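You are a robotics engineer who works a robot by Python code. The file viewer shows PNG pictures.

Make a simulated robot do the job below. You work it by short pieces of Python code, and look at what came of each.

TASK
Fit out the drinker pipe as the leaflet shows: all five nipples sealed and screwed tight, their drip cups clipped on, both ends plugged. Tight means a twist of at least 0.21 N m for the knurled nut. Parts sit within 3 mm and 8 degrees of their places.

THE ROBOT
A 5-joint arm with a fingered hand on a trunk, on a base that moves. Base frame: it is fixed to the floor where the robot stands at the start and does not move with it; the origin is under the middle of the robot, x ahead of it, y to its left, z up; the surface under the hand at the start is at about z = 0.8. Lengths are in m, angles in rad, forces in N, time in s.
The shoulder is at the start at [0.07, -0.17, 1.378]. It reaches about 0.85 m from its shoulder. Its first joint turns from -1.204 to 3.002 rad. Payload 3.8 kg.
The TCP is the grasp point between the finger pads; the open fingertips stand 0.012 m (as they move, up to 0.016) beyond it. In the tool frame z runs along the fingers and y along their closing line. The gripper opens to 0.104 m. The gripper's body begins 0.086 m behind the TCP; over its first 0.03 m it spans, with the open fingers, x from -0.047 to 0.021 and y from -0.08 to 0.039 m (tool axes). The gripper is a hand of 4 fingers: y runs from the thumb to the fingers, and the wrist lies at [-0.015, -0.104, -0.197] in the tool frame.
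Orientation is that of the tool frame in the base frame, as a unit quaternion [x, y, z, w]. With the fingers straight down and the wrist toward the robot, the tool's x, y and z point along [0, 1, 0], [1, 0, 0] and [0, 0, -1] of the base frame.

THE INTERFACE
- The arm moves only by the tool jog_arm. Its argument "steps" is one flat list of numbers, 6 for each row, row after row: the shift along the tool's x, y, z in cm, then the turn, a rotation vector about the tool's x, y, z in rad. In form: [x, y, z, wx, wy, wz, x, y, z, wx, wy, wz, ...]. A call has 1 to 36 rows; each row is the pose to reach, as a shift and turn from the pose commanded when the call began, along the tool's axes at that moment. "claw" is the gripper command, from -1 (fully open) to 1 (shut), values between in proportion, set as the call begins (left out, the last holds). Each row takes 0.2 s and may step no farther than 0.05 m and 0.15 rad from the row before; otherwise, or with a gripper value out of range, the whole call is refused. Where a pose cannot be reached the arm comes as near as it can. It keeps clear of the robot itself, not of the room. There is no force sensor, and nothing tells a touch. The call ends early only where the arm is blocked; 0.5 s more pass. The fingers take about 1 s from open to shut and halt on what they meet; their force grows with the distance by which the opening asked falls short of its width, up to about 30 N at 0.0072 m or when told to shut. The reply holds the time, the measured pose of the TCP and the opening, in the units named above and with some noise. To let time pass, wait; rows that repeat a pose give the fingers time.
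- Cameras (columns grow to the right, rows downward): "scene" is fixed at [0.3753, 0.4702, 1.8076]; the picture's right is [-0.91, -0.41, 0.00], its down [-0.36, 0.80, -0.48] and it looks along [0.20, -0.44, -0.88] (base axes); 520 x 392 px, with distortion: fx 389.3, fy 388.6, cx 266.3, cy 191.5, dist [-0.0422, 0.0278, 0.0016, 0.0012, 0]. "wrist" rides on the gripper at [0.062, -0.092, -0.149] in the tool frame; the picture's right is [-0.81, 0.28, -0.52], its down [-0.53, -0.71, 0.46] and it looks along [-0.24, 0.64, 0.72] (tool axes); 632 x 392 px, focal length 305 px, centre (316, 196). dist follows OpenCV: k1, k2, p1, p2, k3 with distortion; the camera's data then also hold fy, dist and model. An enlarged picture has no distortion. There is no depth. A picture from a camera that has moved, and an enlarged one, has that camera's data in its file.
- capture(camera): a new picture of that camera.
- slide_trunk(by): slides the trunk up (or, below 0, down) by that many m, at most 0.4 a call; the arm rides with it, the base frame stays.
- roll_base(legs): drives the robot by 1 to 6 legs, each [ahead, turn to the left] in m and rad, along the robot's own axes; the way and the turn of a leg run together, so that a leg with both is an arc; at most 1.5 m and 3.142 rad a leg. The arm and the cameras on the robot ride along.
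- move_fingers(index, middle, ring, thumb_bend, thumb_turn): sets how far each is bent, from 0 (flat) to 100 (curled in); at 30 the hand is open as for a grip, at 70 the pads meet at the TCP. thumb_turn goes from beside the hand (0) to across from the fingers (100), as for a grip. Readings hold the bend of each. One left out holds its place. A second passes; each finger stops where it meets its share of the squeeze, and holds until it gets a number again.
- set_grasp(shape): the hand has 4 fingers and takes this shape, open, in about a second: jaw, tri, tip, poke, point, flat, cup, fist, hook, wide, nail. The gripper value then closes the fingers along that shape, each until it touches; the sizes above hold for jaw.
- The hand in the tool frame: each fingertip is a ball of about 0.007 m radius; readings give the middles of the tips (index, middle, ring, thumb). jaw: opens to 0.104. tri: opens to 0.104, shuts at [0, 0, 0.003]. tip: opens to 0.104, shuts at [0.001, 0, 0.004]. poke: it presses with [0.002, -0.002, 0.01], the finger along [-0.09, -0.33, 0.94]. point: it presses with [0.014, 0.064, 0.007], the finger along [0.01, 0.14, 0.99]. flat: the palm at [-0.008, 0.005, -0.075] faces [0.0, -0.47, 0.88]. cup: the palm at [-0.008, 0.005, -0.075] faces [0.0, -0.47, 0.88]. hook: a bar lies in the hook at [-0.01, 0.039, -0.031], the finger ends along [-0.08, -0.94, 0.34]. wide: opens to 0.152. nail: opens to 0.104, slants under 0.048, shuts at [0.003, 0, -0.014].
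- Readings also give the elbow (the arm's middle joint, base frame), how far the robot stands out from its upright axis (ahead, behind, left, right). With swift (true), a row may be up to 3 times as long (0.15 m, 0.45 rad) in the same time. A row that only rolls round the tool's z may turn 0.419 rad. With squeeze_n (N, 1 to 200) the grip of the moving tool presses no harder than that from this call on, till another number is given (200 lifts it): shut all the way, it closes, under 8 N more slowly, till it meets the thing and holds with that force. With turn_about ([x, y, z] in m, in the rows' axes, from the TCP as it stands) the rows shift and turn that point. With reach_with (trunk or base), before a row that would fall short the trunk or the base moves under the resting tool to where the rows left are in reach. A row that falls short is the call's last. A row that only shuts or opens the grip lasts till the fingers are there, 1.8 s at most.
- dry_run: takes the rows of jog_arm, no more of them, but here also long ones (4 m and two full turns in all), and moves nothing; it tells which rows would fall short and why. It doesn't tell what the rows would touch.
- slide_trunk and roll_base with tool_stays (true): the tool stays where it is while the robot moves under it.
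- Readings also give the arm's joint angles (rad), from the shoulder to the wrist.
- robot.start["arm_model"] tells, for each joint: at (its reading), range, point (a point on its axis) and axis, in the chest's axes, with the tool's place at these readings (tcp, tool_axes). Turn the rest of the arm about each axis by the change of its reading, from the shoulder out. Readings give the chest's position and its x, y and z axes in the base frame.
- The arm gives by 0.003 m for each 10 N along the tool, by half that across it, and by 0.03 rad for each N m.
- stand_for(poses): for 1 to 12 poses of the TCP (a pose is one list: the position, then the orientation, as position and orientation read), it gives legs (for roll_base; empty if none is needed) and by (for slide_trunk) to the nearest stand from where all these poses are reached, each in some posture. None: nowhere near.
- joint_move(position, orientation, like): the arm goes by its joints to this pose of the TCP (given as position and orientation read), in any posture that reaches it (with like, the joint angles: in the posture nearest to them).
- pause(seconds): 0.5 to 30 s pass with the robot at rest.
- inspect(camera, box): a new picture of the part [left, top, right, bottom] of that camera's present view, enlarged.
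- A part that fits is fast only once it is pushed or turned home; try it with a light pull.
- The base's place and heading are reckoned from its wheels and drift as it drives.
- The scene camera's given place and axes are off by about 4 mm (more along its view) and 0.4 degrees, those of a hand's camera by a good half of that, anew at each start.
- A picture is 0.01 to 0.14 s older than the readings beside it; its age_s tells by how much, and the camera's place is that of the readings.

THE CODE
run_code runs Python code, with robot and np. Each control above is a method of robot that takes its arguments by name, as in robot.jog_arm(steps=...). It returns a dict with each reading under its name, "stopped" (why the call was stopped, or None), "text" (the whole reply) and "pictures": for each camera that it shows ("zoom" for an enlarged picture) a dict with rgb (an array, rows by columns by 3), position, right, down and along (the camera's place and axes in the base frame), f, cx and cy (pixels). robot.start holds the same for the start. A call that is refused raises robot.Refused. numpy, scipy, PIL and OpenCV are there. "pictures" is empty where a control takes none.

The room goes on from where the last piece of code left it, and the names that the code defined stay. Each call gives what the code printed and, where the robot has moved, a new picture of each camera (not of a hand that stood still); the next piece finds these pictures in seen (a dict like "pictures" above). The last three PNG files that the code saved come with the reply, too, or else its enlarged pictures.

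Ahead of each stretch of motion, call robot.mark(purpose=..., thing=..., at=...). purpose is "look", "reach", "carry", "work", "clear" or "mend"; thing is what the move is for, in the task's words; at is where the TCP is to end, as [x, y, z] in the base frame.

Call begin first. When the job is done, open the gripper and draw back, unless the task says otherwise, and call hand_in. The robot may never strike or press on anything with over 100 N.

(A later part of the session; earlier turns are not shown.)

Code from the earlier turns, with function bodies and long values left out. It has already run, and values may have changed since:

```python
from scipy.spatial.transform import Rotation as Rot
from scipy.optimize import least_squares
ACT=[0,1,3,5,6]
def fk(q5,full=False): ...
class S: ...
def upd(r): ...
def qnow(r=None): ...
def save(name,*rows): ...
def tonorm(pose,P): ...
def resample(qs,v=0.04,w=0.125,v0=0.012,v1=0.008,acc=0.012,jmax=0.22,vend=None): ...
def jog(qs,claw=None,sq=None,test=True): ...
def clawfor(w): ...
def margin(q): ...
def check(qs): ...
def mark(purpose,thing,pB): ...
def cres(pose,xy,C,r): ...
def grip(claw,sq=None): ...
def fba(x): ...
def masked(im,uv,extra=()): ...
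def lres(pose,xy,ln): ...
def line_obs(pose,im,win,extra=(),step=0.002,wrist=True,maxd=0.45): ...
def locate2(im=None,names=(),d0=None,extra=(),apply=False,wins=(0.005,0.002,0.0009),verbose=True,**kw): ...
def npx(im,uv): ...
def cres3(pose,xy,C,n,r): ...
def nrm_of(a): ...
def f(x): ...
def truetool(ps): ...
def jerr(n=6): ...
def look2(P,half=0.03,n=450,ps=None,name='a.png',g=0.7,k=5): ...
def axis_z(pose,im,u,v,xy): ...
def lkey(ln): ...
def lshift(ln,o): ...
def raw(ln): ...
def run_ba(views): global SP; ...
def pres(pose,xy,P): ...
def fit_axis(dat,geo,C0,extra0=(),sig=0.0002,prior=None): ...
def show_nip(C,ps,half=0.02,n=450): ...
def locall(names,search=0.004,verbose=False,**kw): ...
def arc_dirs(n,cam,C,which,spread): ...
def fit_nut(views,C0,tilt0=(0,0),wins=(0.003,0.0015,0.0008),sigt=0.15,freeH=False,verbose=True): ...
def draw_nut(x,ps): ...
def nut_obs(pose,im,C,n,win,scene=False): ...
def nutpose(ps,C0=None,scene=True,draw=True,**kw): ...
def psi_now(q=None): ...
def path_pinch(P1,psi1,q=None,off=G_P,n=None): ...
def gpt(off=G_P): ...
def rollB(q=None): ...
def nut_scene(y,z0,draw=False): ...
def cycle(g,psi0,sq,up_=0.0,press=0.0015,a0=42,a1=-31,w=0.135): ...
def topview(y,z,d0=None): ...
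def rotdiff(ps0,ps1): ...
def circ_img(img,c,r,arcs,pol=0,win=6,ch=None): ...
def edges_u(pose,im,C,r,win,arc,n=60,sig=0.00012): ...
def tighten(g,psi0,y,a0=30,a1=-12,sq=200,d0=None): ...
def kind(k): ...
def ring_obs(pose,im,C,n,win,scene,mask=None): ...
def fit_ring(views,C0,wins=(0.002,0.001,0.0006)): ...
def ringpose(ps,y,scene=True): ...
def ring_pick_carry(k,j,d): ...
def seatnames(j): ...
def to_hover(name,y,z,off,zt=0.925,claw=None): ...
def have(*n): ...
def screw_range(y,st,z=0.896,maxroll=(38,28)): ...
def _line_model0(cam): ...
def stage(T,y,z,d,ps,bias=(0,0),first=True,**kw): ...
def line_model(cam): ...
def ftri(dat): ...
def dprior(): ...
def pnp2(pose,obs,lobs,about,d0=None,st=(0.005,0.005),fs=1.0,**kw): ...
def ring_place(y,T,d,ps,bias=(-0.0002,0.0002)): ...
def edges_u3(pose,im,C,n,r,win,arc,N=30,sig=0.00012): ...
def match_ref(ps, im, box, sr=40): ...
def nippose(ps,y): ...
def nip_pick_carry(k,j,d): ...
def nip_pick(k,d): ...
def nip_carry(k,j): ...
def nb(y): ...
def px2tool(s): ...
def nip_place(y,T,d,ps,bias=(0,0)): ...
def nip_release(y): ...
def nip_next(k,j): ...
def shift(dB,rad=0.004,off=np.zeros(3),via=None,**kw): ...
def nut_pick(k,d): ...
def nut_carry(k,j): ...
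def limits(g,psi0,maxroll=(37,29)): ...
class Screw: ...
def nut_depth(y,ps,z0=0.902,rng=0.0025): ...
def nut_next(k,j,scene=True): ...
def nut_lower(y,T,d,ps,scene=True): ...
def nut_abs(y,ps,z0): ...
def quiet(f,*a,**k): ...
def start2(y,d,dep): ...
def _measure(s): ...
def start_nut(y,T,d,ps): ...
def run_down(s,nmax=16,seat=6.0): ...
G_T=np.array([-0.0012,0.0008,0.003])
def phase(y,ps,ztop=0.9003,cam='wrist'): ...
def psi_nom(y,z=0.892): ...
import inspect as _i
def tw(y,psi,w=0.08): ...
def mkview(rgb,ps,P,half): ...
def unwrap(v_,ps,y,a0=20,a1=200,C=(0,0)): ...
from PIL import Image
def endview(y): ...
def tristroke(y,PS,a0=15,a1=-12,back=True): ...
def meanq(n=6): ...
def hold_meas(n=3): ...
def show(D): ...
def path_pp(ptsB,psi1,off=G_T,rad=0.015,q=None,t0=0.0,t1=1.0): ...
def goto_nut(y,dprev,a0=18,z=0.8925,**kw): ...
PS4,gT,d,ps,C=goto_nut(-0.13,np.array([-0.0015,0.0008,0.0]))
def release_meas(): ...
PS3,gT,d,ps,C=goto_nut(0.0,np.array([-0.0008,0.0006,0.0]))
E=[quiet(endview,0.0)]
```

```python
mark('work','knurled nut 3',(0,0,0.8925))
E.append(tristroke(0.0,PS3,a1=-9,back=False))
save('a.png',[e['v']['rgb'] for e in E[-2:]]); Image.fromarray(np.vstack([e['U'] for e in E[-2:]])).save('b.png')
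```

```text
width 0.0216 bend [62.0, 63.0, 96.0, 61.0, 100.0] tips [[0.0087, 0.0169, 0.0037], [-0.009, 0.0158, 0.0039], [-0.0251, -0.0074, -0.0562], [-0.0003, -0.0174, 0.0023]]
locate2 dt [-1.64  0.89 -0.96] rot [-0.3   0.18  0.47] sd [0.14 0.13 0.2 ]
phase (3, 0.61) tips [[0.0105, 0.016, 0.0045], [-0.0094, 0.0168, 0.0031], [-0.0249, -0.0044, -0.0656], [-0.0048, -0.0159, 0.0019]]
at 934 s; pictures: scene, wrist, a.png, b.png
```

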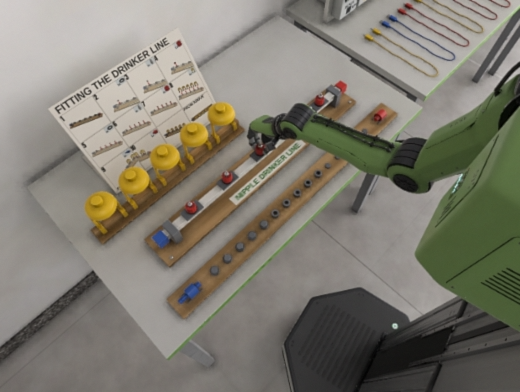

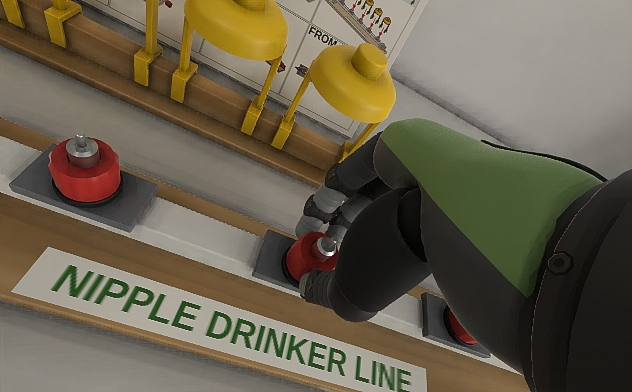

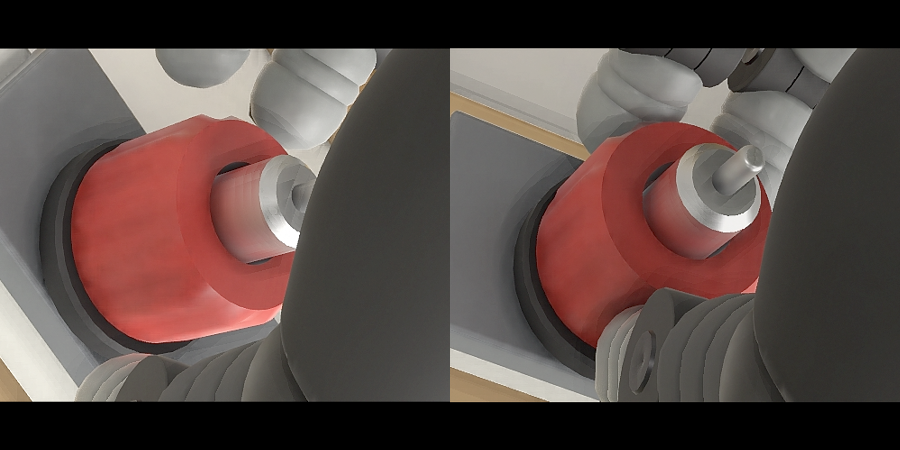

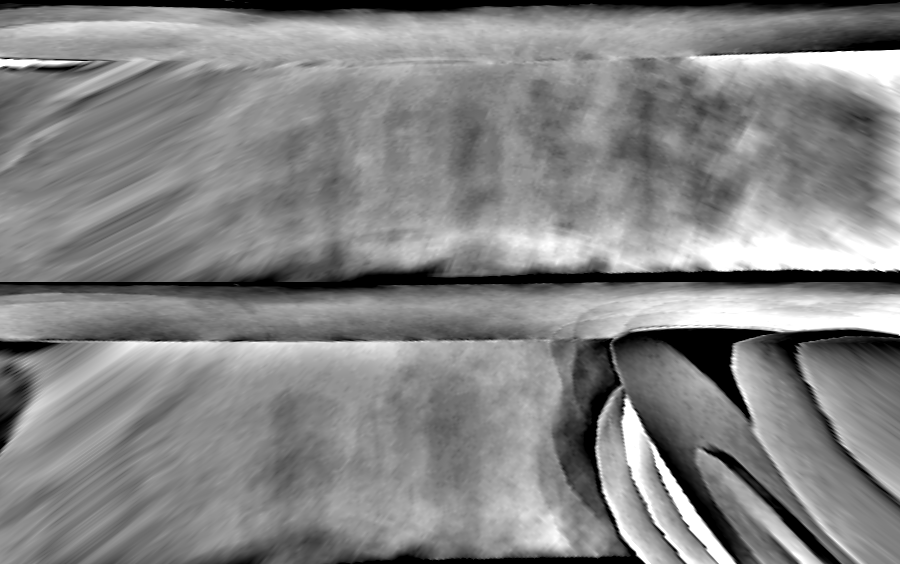

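```python
print(ACT)
rows=[]
for i,l in enumerate(S.log):
    if 'qcmd' in l: qc=l['qcmd']
    if 'joint angles' in l and i>5:
        try: q=np.array(l['joint angles'])[list(ACT)]
        except Exception as e: continue
        if 'qc' in dir():
            p,R=fk(q); pc,Rc=fk(qc); rows.append((i,l['time'],q-qc,Rc.T@(p-pc),Rot.from_matrix(Rc.T@R).as_rotvec(),l.get('fingertips'),l.get('shape')))
rows.sort(key=lambda r_:-np.linalg.norm(r_[3]))
for r_ in rows[:14]:
    print(r_[0],r_[1],'dq',np.round(r_[2],3),'dp',np.round(r_[3]*1e3,1),'rot',np.round(np.degrees(r_[4]),2),r_[6],np.round(np.array(r_[5])[[0,3]]*1e3,1).tolist())
print(robot.start['arm_model'])
```

```text
[0, 1, 3, 5, 6]
178 452.3 dq [ 0.023 -0.003 -0.021  0.014  0.009] dp [ 9.   7.6 -1.5] rot [-0.59  0.88  0.  ] tip [[1.6, 2.6, 0.9], [12.7, 9.9, -6.3]]
71 194.8 dq [ 0.006 -0.01  -0.011  0.001 -0.008] dp [ 3.6 -2.9  3.8] rot [ 0.47  0.04 -0.14] tip [[1.0, 15.6, 4.4], [-3.2, -16.3, 2.0]]
131 293.0 dq [ 0.003  0.     0.01  -0.014 -0.002] dp [ 0.1  2.1 -3.9] rot [ 0.03 -0.08 -0.07] tri [[8.8, 7.7, 4.4], [0.8, -11.3, 3.6]]
110 258.2 dq [ 0.001  0.003  0.013 -0.017  0.003] dp [ 1.3  0.5 -3.9] rot [-0.1  -0.09  0.3 ] tri [[8.2, 6.9, 3.6], [-0.5, -11.4, 3.4]]
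225 614.1 dq [ 0.005 -0.002  0.004 -0.009 -0.001] dp [ 2.1  1.3 -2.5] rot [ 0.03  0.06 -0.01] tip [[0.2, 16.3, 4.3], [-1.5, -19.7, 2.8]]
95 232.1 dq [-0.001  0.003  0.011 -0.011  0.002] dp [ 0.1  0.9 -3.2] rot [-0.1  -0.09  0.09] tri [[9.4, 16.5, 3.4], [1.1, -19.7, 4.0]]
19 35.0 dq [-0.001  0.001  0.01  -0.003  0.003] dp [ 0.1  1.1 -2.7] rot [-0.29  0.11  0.11] tri [[8.7, 4.5, 4.5], [1.3, -10.9, 2.6]]
117 272.3 dq [-0.001  0.002  0.011 -0.009  0.002] dp [ 0.4  0.7 -2.8] rot [-0.09 -0.04  0.03] tri [[9.5, 4.6, 4.1], [-0.6, -10.4, 3.1]]
182 460.4 dq [ 0.001  0.003  0.01  -0.017  0.004] dp [-0.   1.3 -2.6] rot [ 0.13 -0.19  0.29] tip [[0.9, 17.5, 3.6], [-0.2, -18.6, 3.0]]
184 464.5 dq [ 0.004 -0.002  0.001 -0.002  0.003] dp [ 1.6  1.6 -1.8] rot [-0.09  0.22  0.11] tip [[0.9, 17.5, 3.6], [1.1, -18.0, 2.4]]
226 616.0 dq [ 0.006  0.     0.002 -0.012 -0.001] dp [ 2.   1.6 -1.1] rot [ 0.01 -0.21  0.2 ] tip [[0.2, 16.3, 4.3], [0.4, -20.0, 2.0]]
41 93.1 dq [ 0.    -0.002 -0.006  0.002 -0.005] dp [-1.4 -1.4  2. ] rot [ 0.21 -0.25 -0.07] tip [[1.2, 17.5, 3.9], [0.3, -17.6, 2.6]]
141 308.3 dq [-0.     0.     0.008 -0.004  0.002] dp [-0.5  1.2 -2.4] rot [-0.22  0.03  0.12] tip [[0.4, 15.8, 3.5], [-1.5, -19.5, 2.9]]
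124 282.7 dq [-0.     0.002  0.01  -0.011  0.003] dp [-0.2  0.3 -2.7] rot [ 0.04 -0.03  0.16] tri [[9.5, 7.3, 4.2], [-0.2, -10.2, 3.2]]
{'at': [-0.92502, 2.17381, 0.0, 1.93435, 0.0, -0.36338, 2.17381], 'range': [[-1.15192, 2.96706], [-0.40143, 2.56563], [0.0, 0.0], [0.03491, 2.51327], [0.0, 0.0], [-2.00713, 2.00713], [-3.00197, 3.00197]], 'point': [[0.0699, -0.1001, 0.0001], [0.0699, -0.1692, 0.0001], [0.1161, -0.2531, 0.0349], [0.2415, -0.4489, 0.0924], [0.2968, -0.4451, 0.0147], [0.3742, -0.3887, -0.1526], [0.4073, -0.3887, -0.1965]], 'axis': [[0.0, -1.0, 0.0003], [-0.6019, 0.0002, 0.7986], [0.0, 0.0, 0.0], [0.6578, 0.5672, 0.4956], [0.0, 0.0, 0.0], [0.6578, 0.5672, 0.4956], [0.6018, -0.0001, -0.7986]], 'slides': [False, False, False, False, False, False, False], 'tcp': [0.4787, -0.3737, -0.3498], 'tool_axes': [[0.0, 1.0, -0.0001], [1.0, 0.0, 0.0], [0.0, -0.0001, -1.0]]}
at 934 s; pictures: none, as the robot has not moved
```

```python
def tau_of(dd,q=None):
    # dd: pose difference (bench) about the TCP -> torque along the free turning axis, and the rest
    q=S.q if q is None else q; p,R,pts,axs=fk(q,True); Jv=np.cross(axs,p-pts).T; Jw=axs.T; Rb=S.CB[0]
    N=np.linalg.svd(Jv)[2][3:].T; W=np.linalg.qr(Rb@Jw@N)[0]   # free turning plane
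    Rt=Rb@R; u=W@(W.T@np.array([0,0,1.])); u/=np.linalg.norm(u)
    return dict(u=np.round(u,2).tolist(),tau_u=round(float(dd[3:]@u/0.03),3),tau_z=round(float(dd[3:]@u/0.03/u[2]),3),dt_tool=np.round(Rt.T@dd[:3]*1e3,2).tolist(),rot_tool=np.round(np.degrees(Rt.T@dd[3:]),2).tolist())
DL3=hold_meas(1)[0]; print(tau_of(DL3-d))
r=upd(robot.move_fingers(thumb_turn=96)); print(r['bend'],r['fingertips'],r['grip_width'])
E.append(endview(0.0)); print(tau_of(E[-1]['d']-d))
save('a.png',[e['v']['rgb'] for e in E[-2:]]); Image.fromarray(np.vstack([e['U'] for e in E[-2:]])).save('b.png')
```

```text
{'u': [-0.55, -0.13, 0.82], 'tau_u': 0.297, 'tau_z': 0.361, 'dt_tool': [-0.44, -1.41, 0.23], 'rot_tool': [0.08, -0.23, -0.47]}
[63.0, 64.0, 100.0, 62.0, 100.0] [[0.0096, 0.0168, 0.0044], [-0.0094, 0.0162, 0.0032], [-0.0249, -0.0044, -0.0656], [-0.0025, -0.0174, 0.002]] 0.0197
locate2 dt [-1.42 -0.17 -1.57] rot [-0.56  0.3   0.65] sd [0.14 0.11 0.17]
phase (2, 0.82) tips [[0.0096, 0.0168, 0.0044], [-0.0094, 0.0162, 0.0032], [-0.0249, -0.0044, -0.0656], [-0.0025, -0.0174, 0.002]]
{'u': [-0.55, -0.13, 0.82], 'tau_u': 0.46, 'tau_z': 0.559, 'dt_tool': [-1.48, -1.04, 0.77], 'rot_tool': [0.18, -0.52, -0.63]}
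at 935 s; pictures: scene, wrist, a.png, b.png
```

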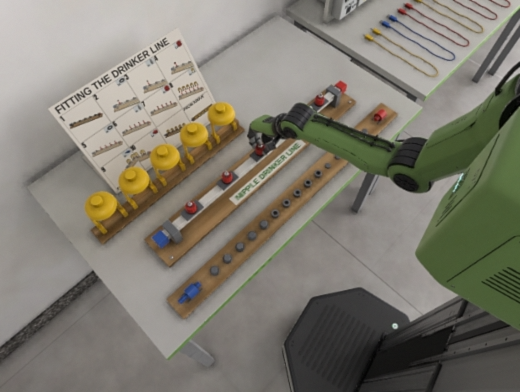

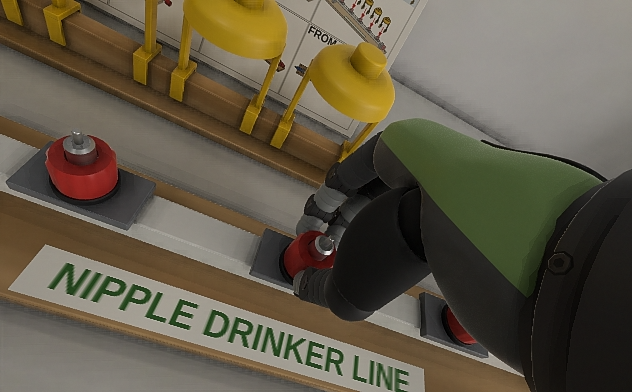

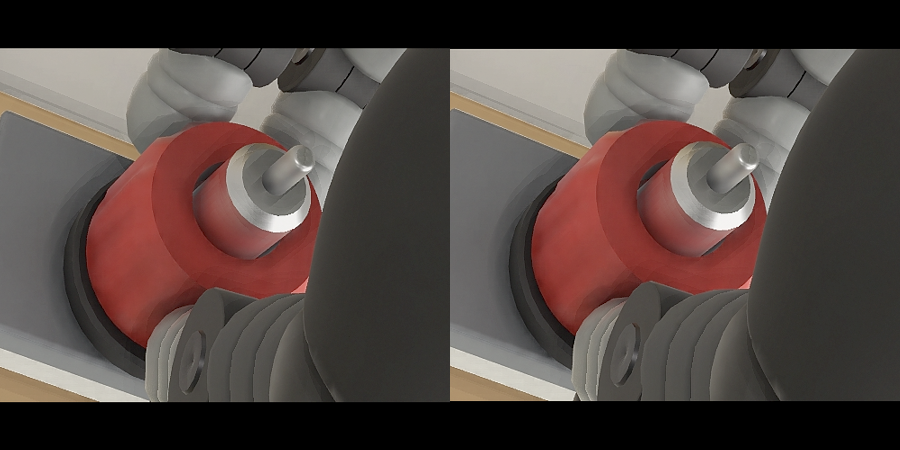

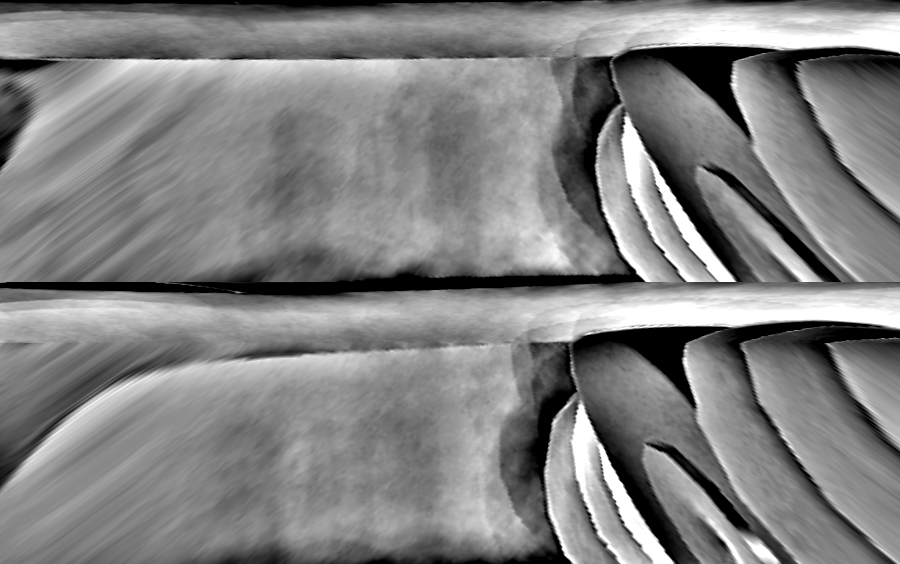

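```python
r=upd(robot.move_fingers(thumb_turn=92)); print(r['bend'],r['fingertips'],r['grip_width'])
E.append(endview(0.0)); print(tau_of(E[-1]['d']-d)); print(np.round(qnow()-S.q,3))
save('a.png',[e['v']['rgb'] for e in E[-3:]]); Image.fromarray(np.vstack([e['U'] for e in E[-3:]])).save('b.png')
```

```text
[71.0, 70.0, 100.0, 77.0, 91.0] [[0.008, 0.0093, 0.0017], [-0.0101, 0.0088, 0.0018], [-0.0249, -0.0044, -0.0656], [0.0201, 0.017, -0.0155]] 0.0076
locate2 dt [ 5.77  0.39 -0.38] rot [-0.13 -0.41  0.14] sd [0.14 0.14 0.2 ]
phase (25, 0.91) tips [[0.008, 0.0093, 0.0017], [-0.0101, 0.0088, 0.0018], [-0.0249, -0.0044, -0.0656], [0.0201, 0.017, -0.0155]]
{'u': [-0.55, -0.13, 0.82], 'tau_u': 0.132, 'tau_z': 0.16, 'dt_tool': [0.1, 6.01, -0.26], 'rot_tool': [-0.52, -0.0, -0.2]}
[ 0.015 -0.001 -0.017  0.009 -0.003]
at 936 s; pictures: scene, wrist, a.png, b.png
```

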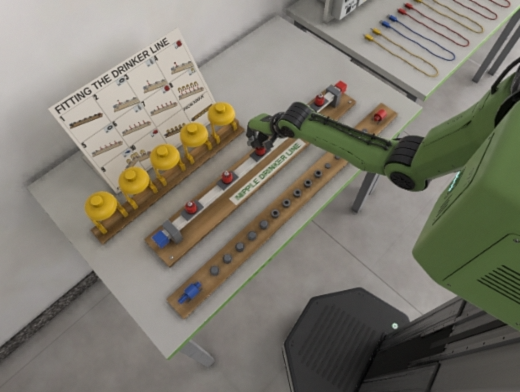

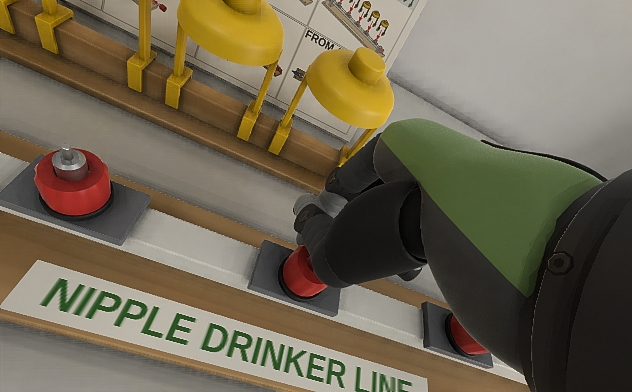

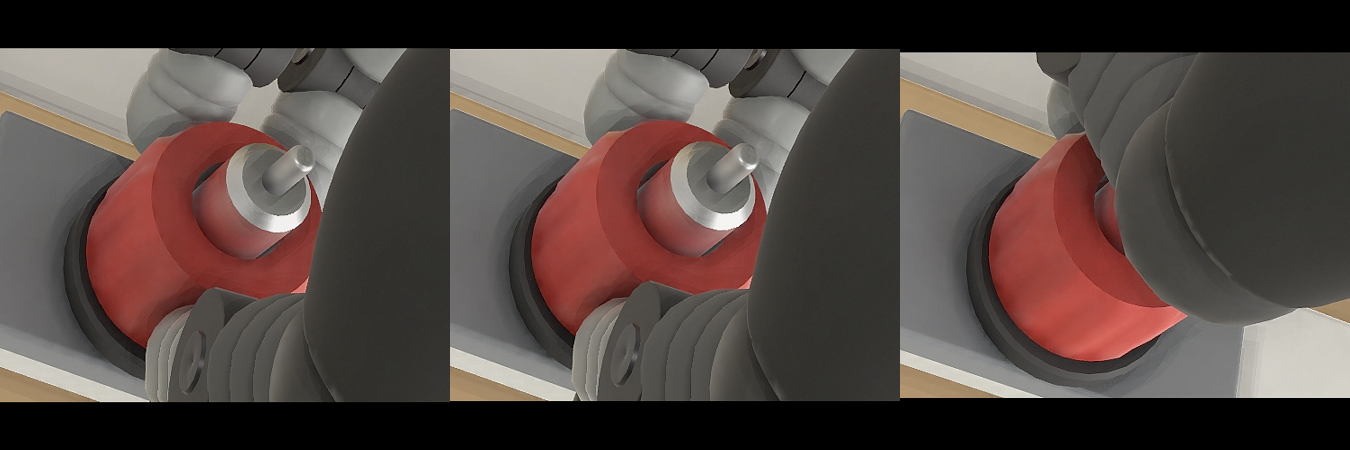

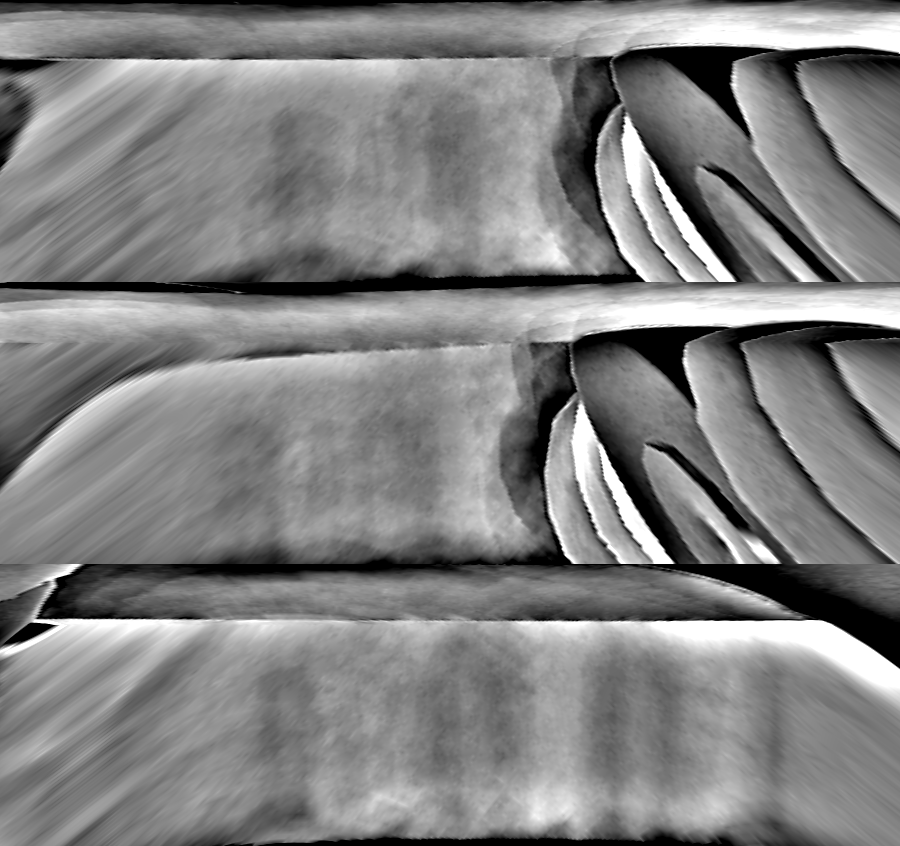

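```python
mark('mend','knurled nut 3',(0,0,0.8925))
r=upd(robot.move_fingers(index=55,middle=55,thumb_bend=52)); print(r['bend'],r['fingertips'],r['grip_width'])
E.append(endview(0.0)); print(tau_of(E[-1]['d']-d)); print(np.round(qnow()-S.q,3))
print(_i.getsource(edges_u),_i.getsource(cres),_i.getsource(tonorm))
def rimfit(e,y,z=0.9003):
    ps,v_=e['ps'],e['v']; c=np.array([0,y,0.909]); w=ps[1]-c; t0_=np.arctan2(w[1],w[0])
    for win in (0.0009,0.0005,0.0003):
        P=edges_u(ps,v_,c,0.00595,win,(t0_-2.2,t0_+0.8),80)
        c[:2]=least_squares(lambda k:(np.linalg.norm(P[:,:2]-k,axis=1)-0.00595)/5e-5,c[:2],x_scale=1e-3,loss='cauchy').x
    return c[:2]-[0,y]
Cs=[rimfit(e,0.0) for e in E]; print(np.round(np.array(Cs)*1e3,2))
Us=[unwrap(e['v'],e['ps'],0.0,45,225,C=(c-Cs[1]) if k!=3 else (0,0)) for k,(e,c) in enumerate(zip(E,Cs))]
save('a.png',[e['v']['rgb'] for e in (E[1],E[2],E[4])]); Image.fromarray(np.vstack([u[:,:] for u in Us])).save('b.png')
```

```text
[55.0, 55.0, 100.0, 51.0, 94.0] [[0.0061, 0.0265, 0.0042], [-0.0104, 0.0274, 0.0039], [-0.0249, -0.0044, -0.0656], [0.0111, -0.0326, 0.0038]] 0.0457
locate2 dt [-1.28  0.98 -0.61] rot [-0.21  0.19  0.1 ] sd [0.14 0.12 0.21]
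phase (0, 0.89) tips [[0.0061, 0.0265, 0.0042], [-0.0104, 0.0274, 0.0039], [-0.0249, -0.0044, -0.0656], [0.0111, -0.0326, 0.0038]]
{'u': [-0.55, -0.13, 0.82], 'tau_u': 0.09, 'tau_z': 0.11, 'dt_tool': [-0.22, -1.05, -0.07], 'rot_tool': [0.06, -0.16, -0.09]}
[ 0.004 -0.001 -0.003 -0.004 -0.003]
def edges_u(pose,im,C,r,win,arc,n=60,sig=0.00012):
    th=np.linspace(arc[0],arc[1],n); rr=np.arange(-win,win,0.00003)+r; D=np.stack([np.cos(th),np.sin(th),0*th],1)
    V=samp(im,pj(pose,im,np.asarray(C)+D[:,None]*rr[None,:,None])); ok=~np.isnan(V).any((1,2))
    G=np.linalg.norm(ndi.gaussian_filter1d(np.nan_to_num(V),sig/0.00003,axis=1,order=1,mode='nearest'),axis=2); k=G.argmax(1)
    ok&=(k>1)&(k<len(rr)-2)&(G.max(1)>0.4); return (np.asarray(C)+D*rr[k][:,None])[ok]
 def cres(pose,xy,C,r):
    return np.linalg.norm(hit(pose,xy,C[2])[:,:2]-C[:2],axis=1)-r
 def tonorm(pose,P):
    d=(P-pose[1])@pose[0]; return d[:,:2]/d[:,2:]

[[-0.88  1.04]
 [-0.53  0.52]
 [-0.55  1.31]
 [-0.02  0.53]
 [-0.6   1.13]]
at 937 s; pictures: scene, wrist, a.png, b.png
```

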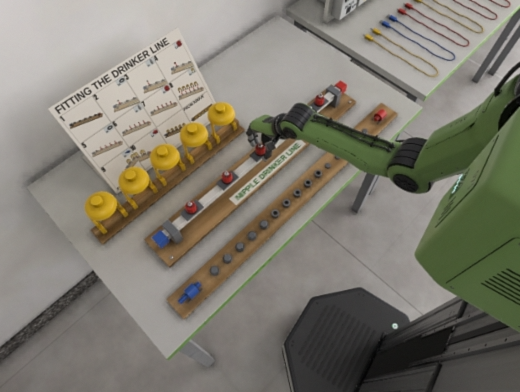

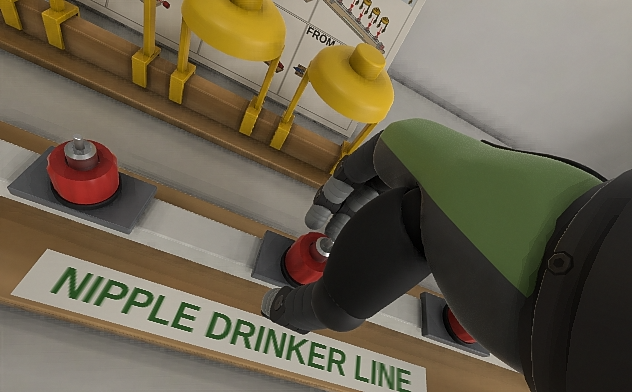

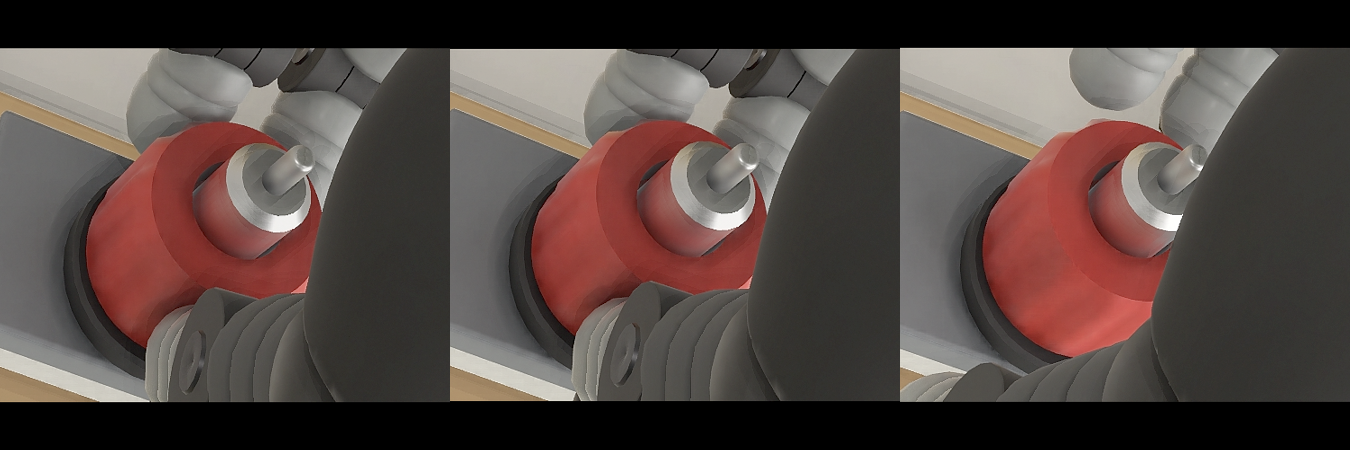

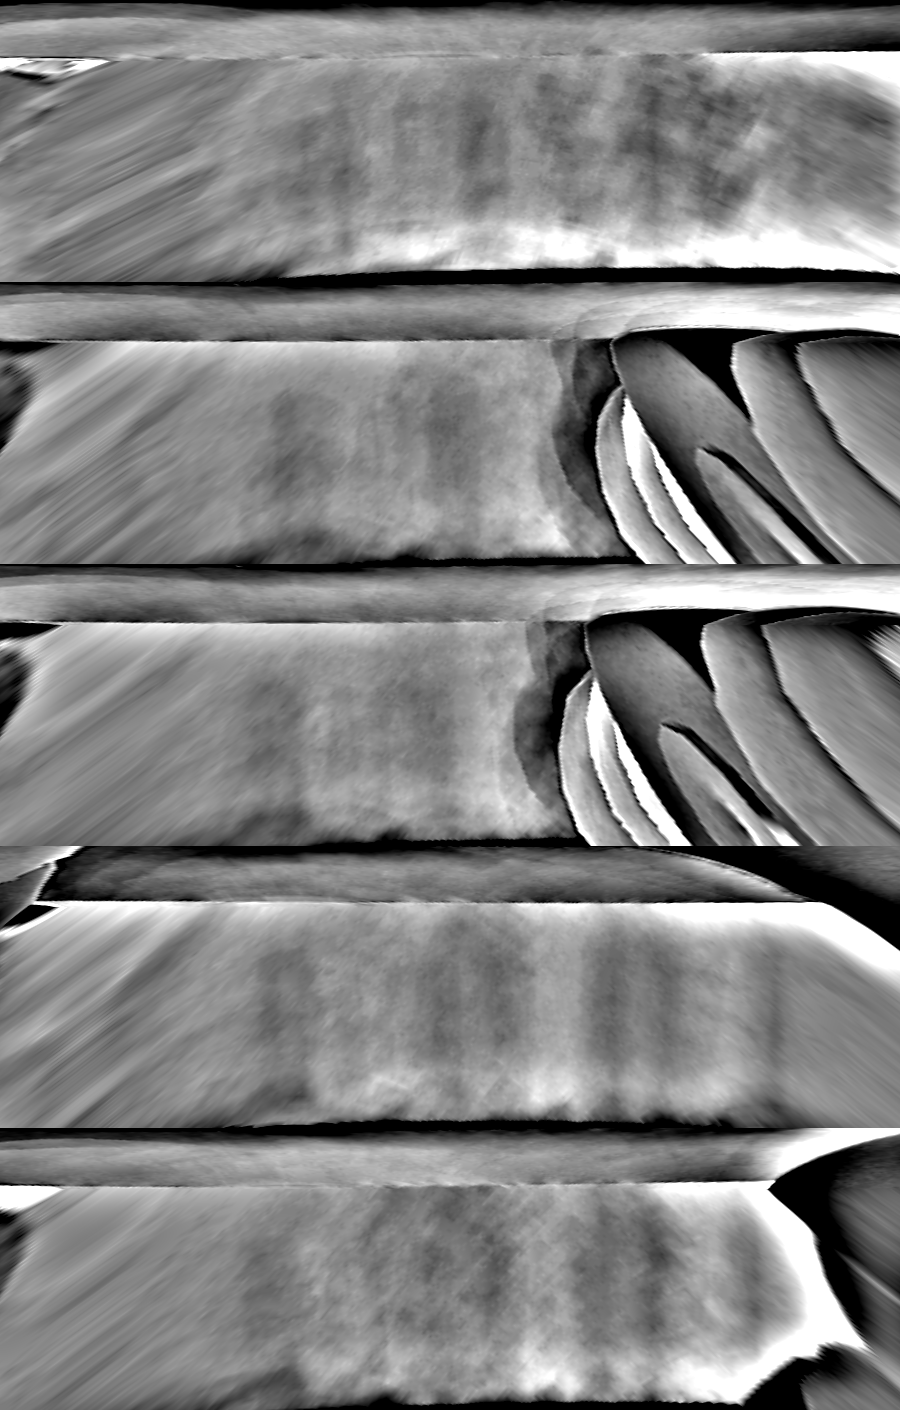

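```python
PS4,gT,d,ps,C=goto_nut(-0.13,np.array([-0.0007,0.0006,0.0]),a0=15,claw=clawfor(0.040),sq=200)
print(S.r['shape'],S.r['bend'],S.r['fingertips'])
UA=(30,210); E=[quiet(endview,-0.13)]; print(E[0]['ph'])
```

```text
locate2 dt [-0.11 -0.33 -1.  ] rot [0.26 0.   0.07] sd [0.14 0.09 0.18]
grasp point [  0.6  -0.9 891.5] roll -9.863662824663699
tri [54.0, 55.0, 95.0, 55.0, 100.0] [[0.0085, 0.0271, 0.0041], [-0.009, 0.0266, 0.0039], [-0.0245, -0.0069, -0.056], [0.0004, -0.028, 0.0032]]
(16, 0.84)
at 939 s; pictures: scene, wrist, a.png
```

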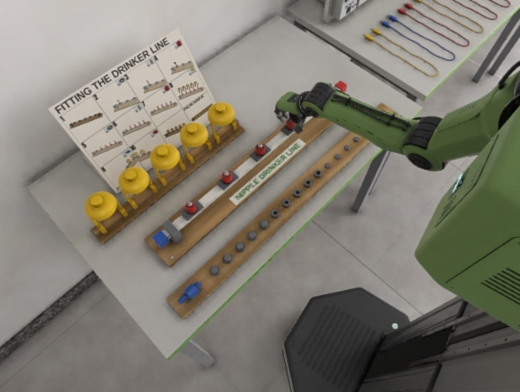

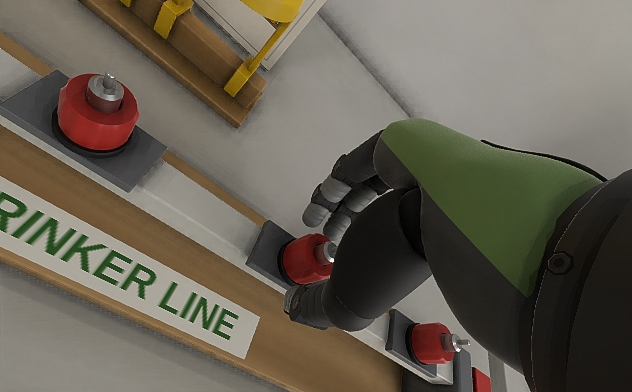

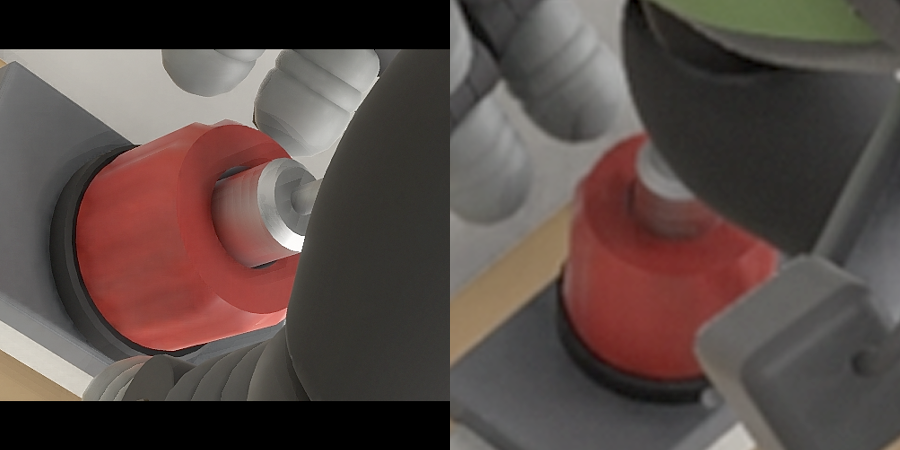

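```python
def close_full():
    r=upd(robot.jog_arm(steps=[0,0,0,0,0,0]*2,claw=1.0,squeeze_n=200)); print('shut',r['bend'],r['fingertips']); return r
def stroke_only(y,PS,a1=-9):
    jog(resample(path_pinch(gT,PS+np.radians(a1),off=G_T),w=0.08,v0=0.02,v1=0.015))
def showE(y,idx,ref=None):
    Cs=[rimfit(E[k],y) for k in idx]; c0=Cs[0]
    Us=[unwrap(E[k]['v'],E[k]['ps'],y,UA[0],UA[1],C=c-c0) for k,c in zip(idx,Cs)]; print(np.round(np.array(Cs)*1e3,2).tolist())
    save('a.png',[E[k]['v']['rgb'] for k in idx]); Image.fromarray(np.vstack(Us)).save('b.png')
mark('work','knurled nut 4',(0,-0.13,0.8925))
close_full(); stroke_only(-0.13,PS4); E.append(endview(-0.13)); print(tau_of(E[-1]['d']-d))
r=upd(robot.move_fingers(thumb_turn=96)); E.append(endview(-0.13)); print(tau_of(E[-1]['d']-d))
showE(-0.13,[1,2])
```

```text
shut [63.0, 64.0, 100.0, 62.0, 100.0] [[0.0077, 0.0158, 0.0035], [-0.0071, 0.0154, 0.0048], [-0.0249, -0.0063, -0.0631], [0.0005, -0.0187, 0.0027]]
locate2 dt [-0.73  1.31 -1.31] rot [-0.3   0.28  0.78] sd [0.16 0.11 0.32]
phase (17, 0.68) tips [[0.0093, 0.0151, 0.0037], [-0.0102, 0.0156, 0.0031], [-0.0254, -0.0034, -0.0656], [-0.0049, -0.0172, 0.0026]]
{'u': [-0.49, -0.15, 0.86], 'tau_u': 0.488, 'tau_z': 0.569, 'dt_tool': [1.17, -1.28, 0.45], 'rot_tool': [0.09, -0.62, -0.7]}
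locate2 dt [ 4.93 -1.54 -0.41] rot [-0.14 -0.23  0.26] sd [0.17 0.14 0.34]
phase (17, 0.84) tips [[0.007, 0.0088, 0.0011], [-0.0088, 0.0109, 0.0021], [-0.0254, -0.0034, -0.0656], [0.0178, 0.0149, -0.0127]]
{'u': [-0.49, -0.15, 0.86], 'tau_u': 0.227, 'tau_z': 0.265, 'dt_tool': [1.17, 5.07, -0.47], 'rot_tool': [-0.35, -0.26, -0.23]}
[[-0.56, 0.81], [-0.19, -0.12]]
at 945 s; pictures: scene, wrist, a.png, b.png
```

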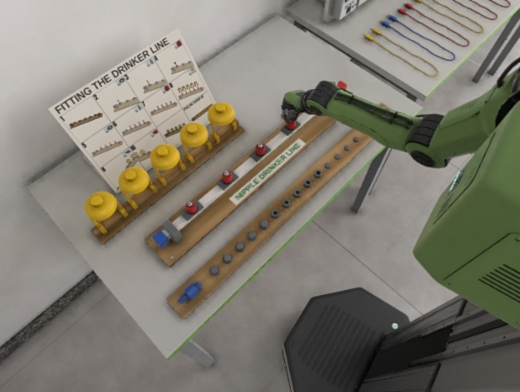

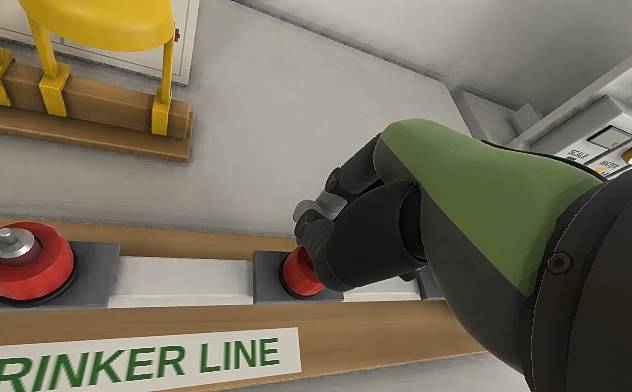

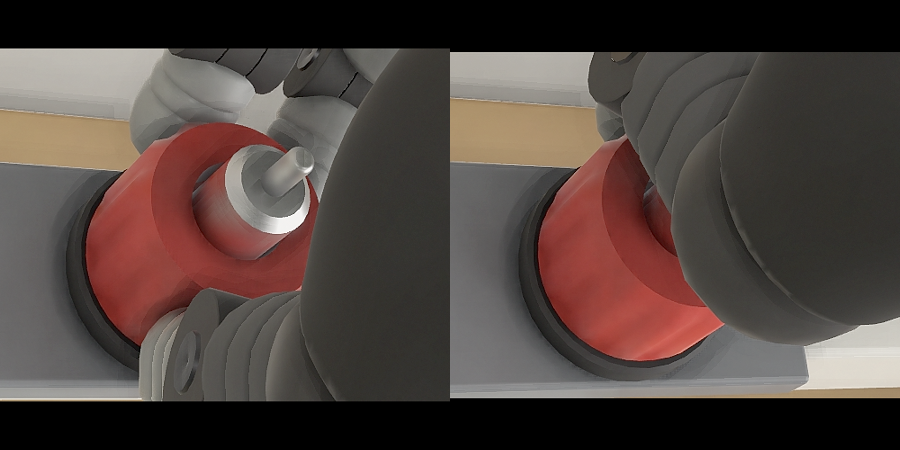

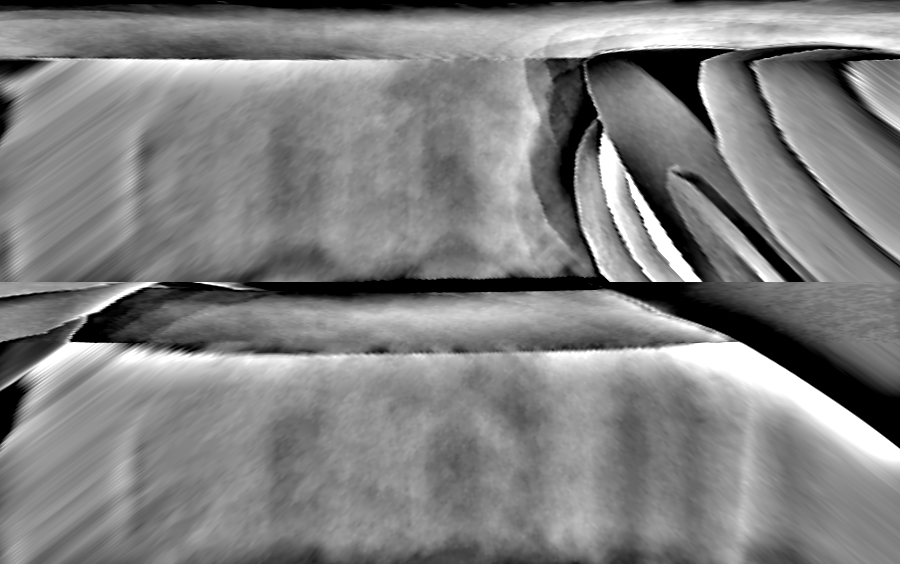

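```python
mark('mend','knurled nut 4',(0,-0.13,0.8925))
r=upd(robot.move_fingers(index=55,middle=55,thumb_bend=53)); print(r['bend'],r['fingertips'])
E.append(endview(-0.13)); print('stroke lag',tau_of(E[1]['d']-E[-1]['d']))
showE(-0.13,[1,3])
```

```text
[55.0, 55.0, 100.0, 52.0, 97.0] [[0.0061, 0.0262, 0.0035], [-0.011, 0.0264, 0.0041], [-0.0254, -0.0034, -0.0656], [0.0059, -0.0307, 0.0029]]
locate2 dt [-1.    1.01  0.3 ] rot [0.02 0.02 0.19] sd [0.17 0.11 0.32]
phase (17, 0.89) tips [[0.0061, 0.0262, 0.0035], [-0.011, 0.0264, 0.0041], [-0.0254, -0.0034, -0.0656], [0.0059, -0.0307, 0.0029]]
stroke lag {'u': [-0.49, -0.15, 0.86], 'tau_u': 0.364, 'tau_z': 0.425, 'dt_tool': [0.2, 0.11, 1.64], 'rot_tool': [0.16, -0.4, -0.58]}
[[-0.56, 0.81], [-0.62, 0.63]]
at 947 s; pictures: scene, wrist, a.png, b.png
```

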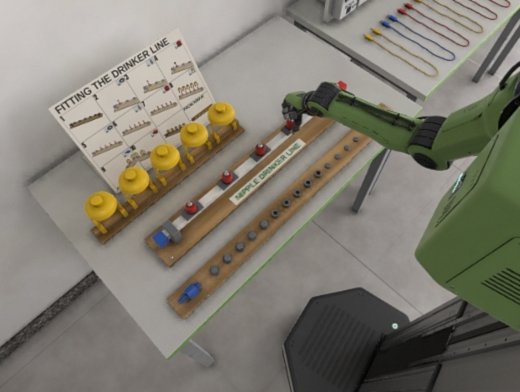

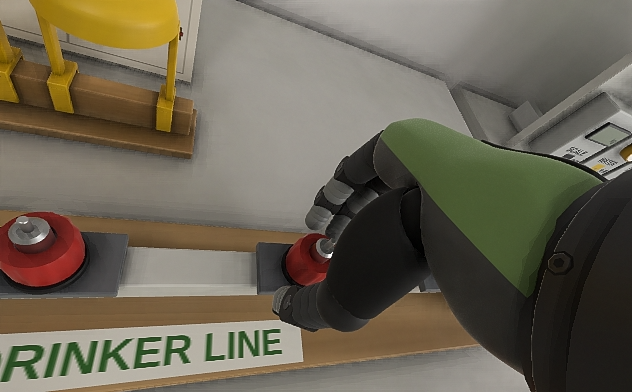

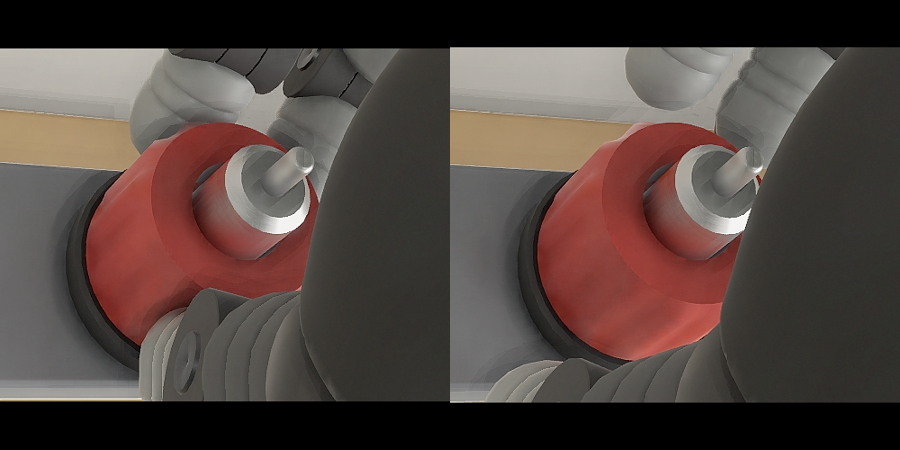

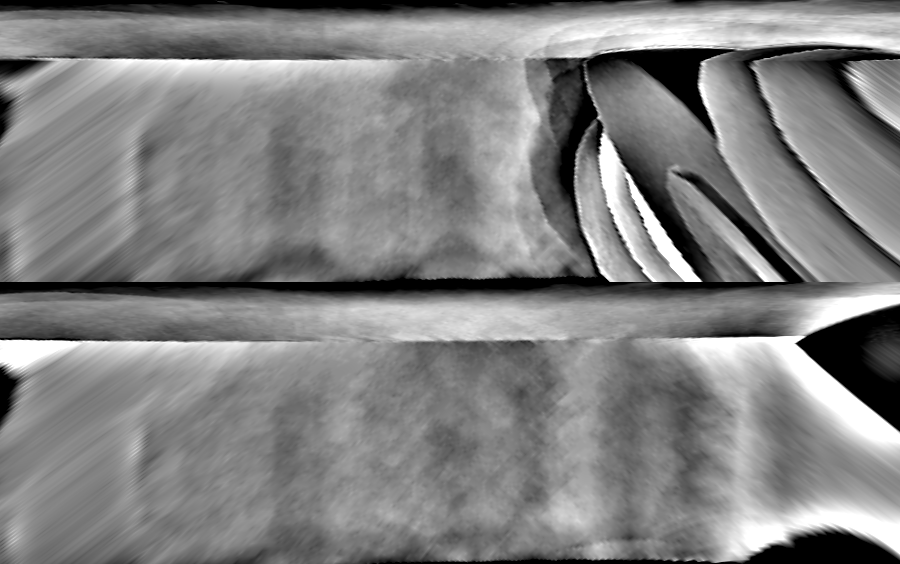

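```python
PS5,gT,d,ps,C=goto_nut(-0.26,np.array([-0.0012,0.0008,0.0]),a0=15,claw=clawfor(0.040),sq=200)
UA=(20,200); E=[quiet(endview,-0.26)]; print(E[0]['ph'])
assert np.linalg.norm((C-[0,-0.26,0])[:2])<0.0018
mark('work','knurled nut 5',(0,-0.26,0.8925))
close_full(); stroke_only(-0.26,PS5,-12); E.append(endview(-0.26)); print(tau_of(E[-1]['d']-d))
showE(-0.26,[0,1])
```

```text
locate2 dt [-0.83  1.16 -0.22] rot [-0.06  0.36  0.14] sd [0.19 0.17 0.33]
grasp point [  0.4   0.4 892.3] roll -9.43758945607225
(17, 0.75)
shut [64.0, 64.0, 97.0, 61.0, 100.0] [[0.0084, 0.0152, 0.0036], [-0.0089, 0.0157, 0.0045], [-0.0249, -0.0061, -0.0583], [0.0012, -0.0194, 0.0033]]
locate2 dt [-1.01  2.37  0.57] rot [-0.08  0.52  0.62] sd [0.19 0.12 0.43]
phase (10, 0.69) tips [[0.0091, 0.014, 0.0033], [-0.0142, 0.0145, 0.0033], [-0.0246, -0.005, -0.0664], [-0.0055, -0.0177, 0.0018]]
{'u': [-0.42, -0.11, 0.9], 'tau_u': 0.25, 'tau_z': 0.278, 'dt_tool': [0.79, -1.03, -0.67], 'rot_tool': [0.17, -0.13, -0.47]}
[[-0.24, 0.11], [-0.34, 0.1]]
at 953 s; pictures: scene, wrist, a.png, b.png
```

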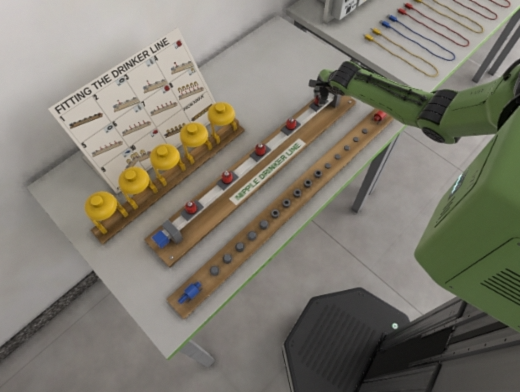

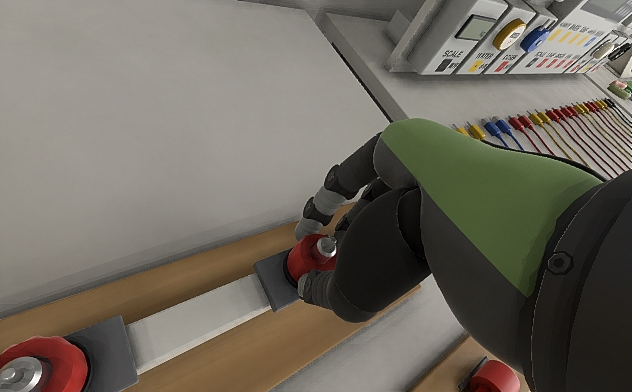

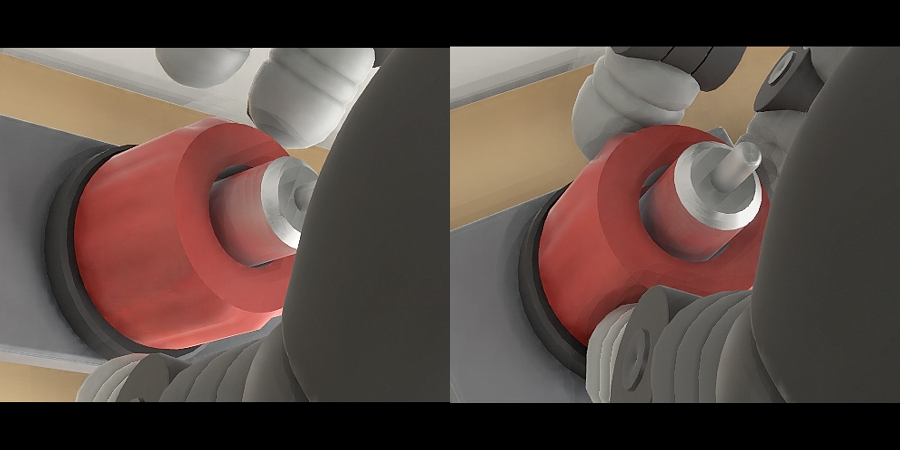

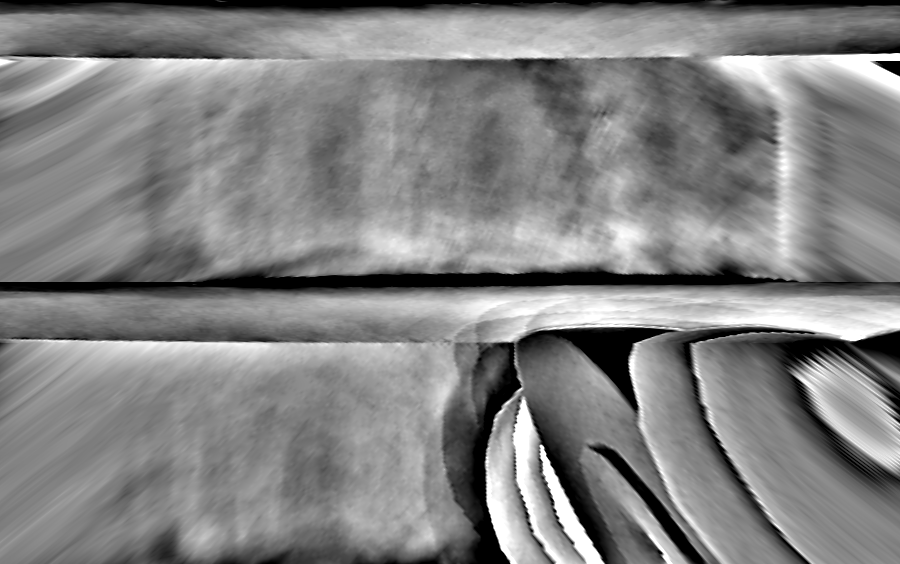

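```python
DL=E[-1]['d']; mark('clear','knurled nut 5',gT); grip(clawfor(0.040),200); DU=hold_meas(1)[0]; print(tau_of(DL-DU))
PS2,gT,d,ps,C=goto_nut(0.13,np.array([-0.0008,0.0012,-0.0003]),a0=15)
UA=(60,240); E=[quiet(endview,0.13)]; print(E[0]['ph']); print(S.q, margin(S.q))
qs=path_pinch(gT,PS2-np.radians(12),off=G_T); print(check(qs))
```

```text
width 0.0392 bend [54.0, 55.0, 95.0, 55.0, 100.0] tips [[0.0081, 0.0272, 0.004], [-0.0089, 0.0269, 0.004], [-0.0248, -0.0065, -0.0561], [-0.0004, -0.0285, 0.0016]]
{'u': [-0.42, -0.11, 0.9], 'tau_u': 0.403, 'tau_z': 0.448, 'dt_tool': [0.62, -0.56, 0.78], 'rot_tool': [0.26, -0.46, -0.69]}
locate2 dt [-0.43  1.   -0.8 ] rot [0.22 0.55 0.05] sd [0.19 0.12 0.24]
grasp point [  0.3  -0.2 892. ] roll -10.764876685495738
(18, 0.81)
[ 0.3303 -0.1089  1.063  -0.7331 -0.4722] 0.057186310596801085
0.057186310596801085
at 959 s; pictures: scene, wrist, a.png
```

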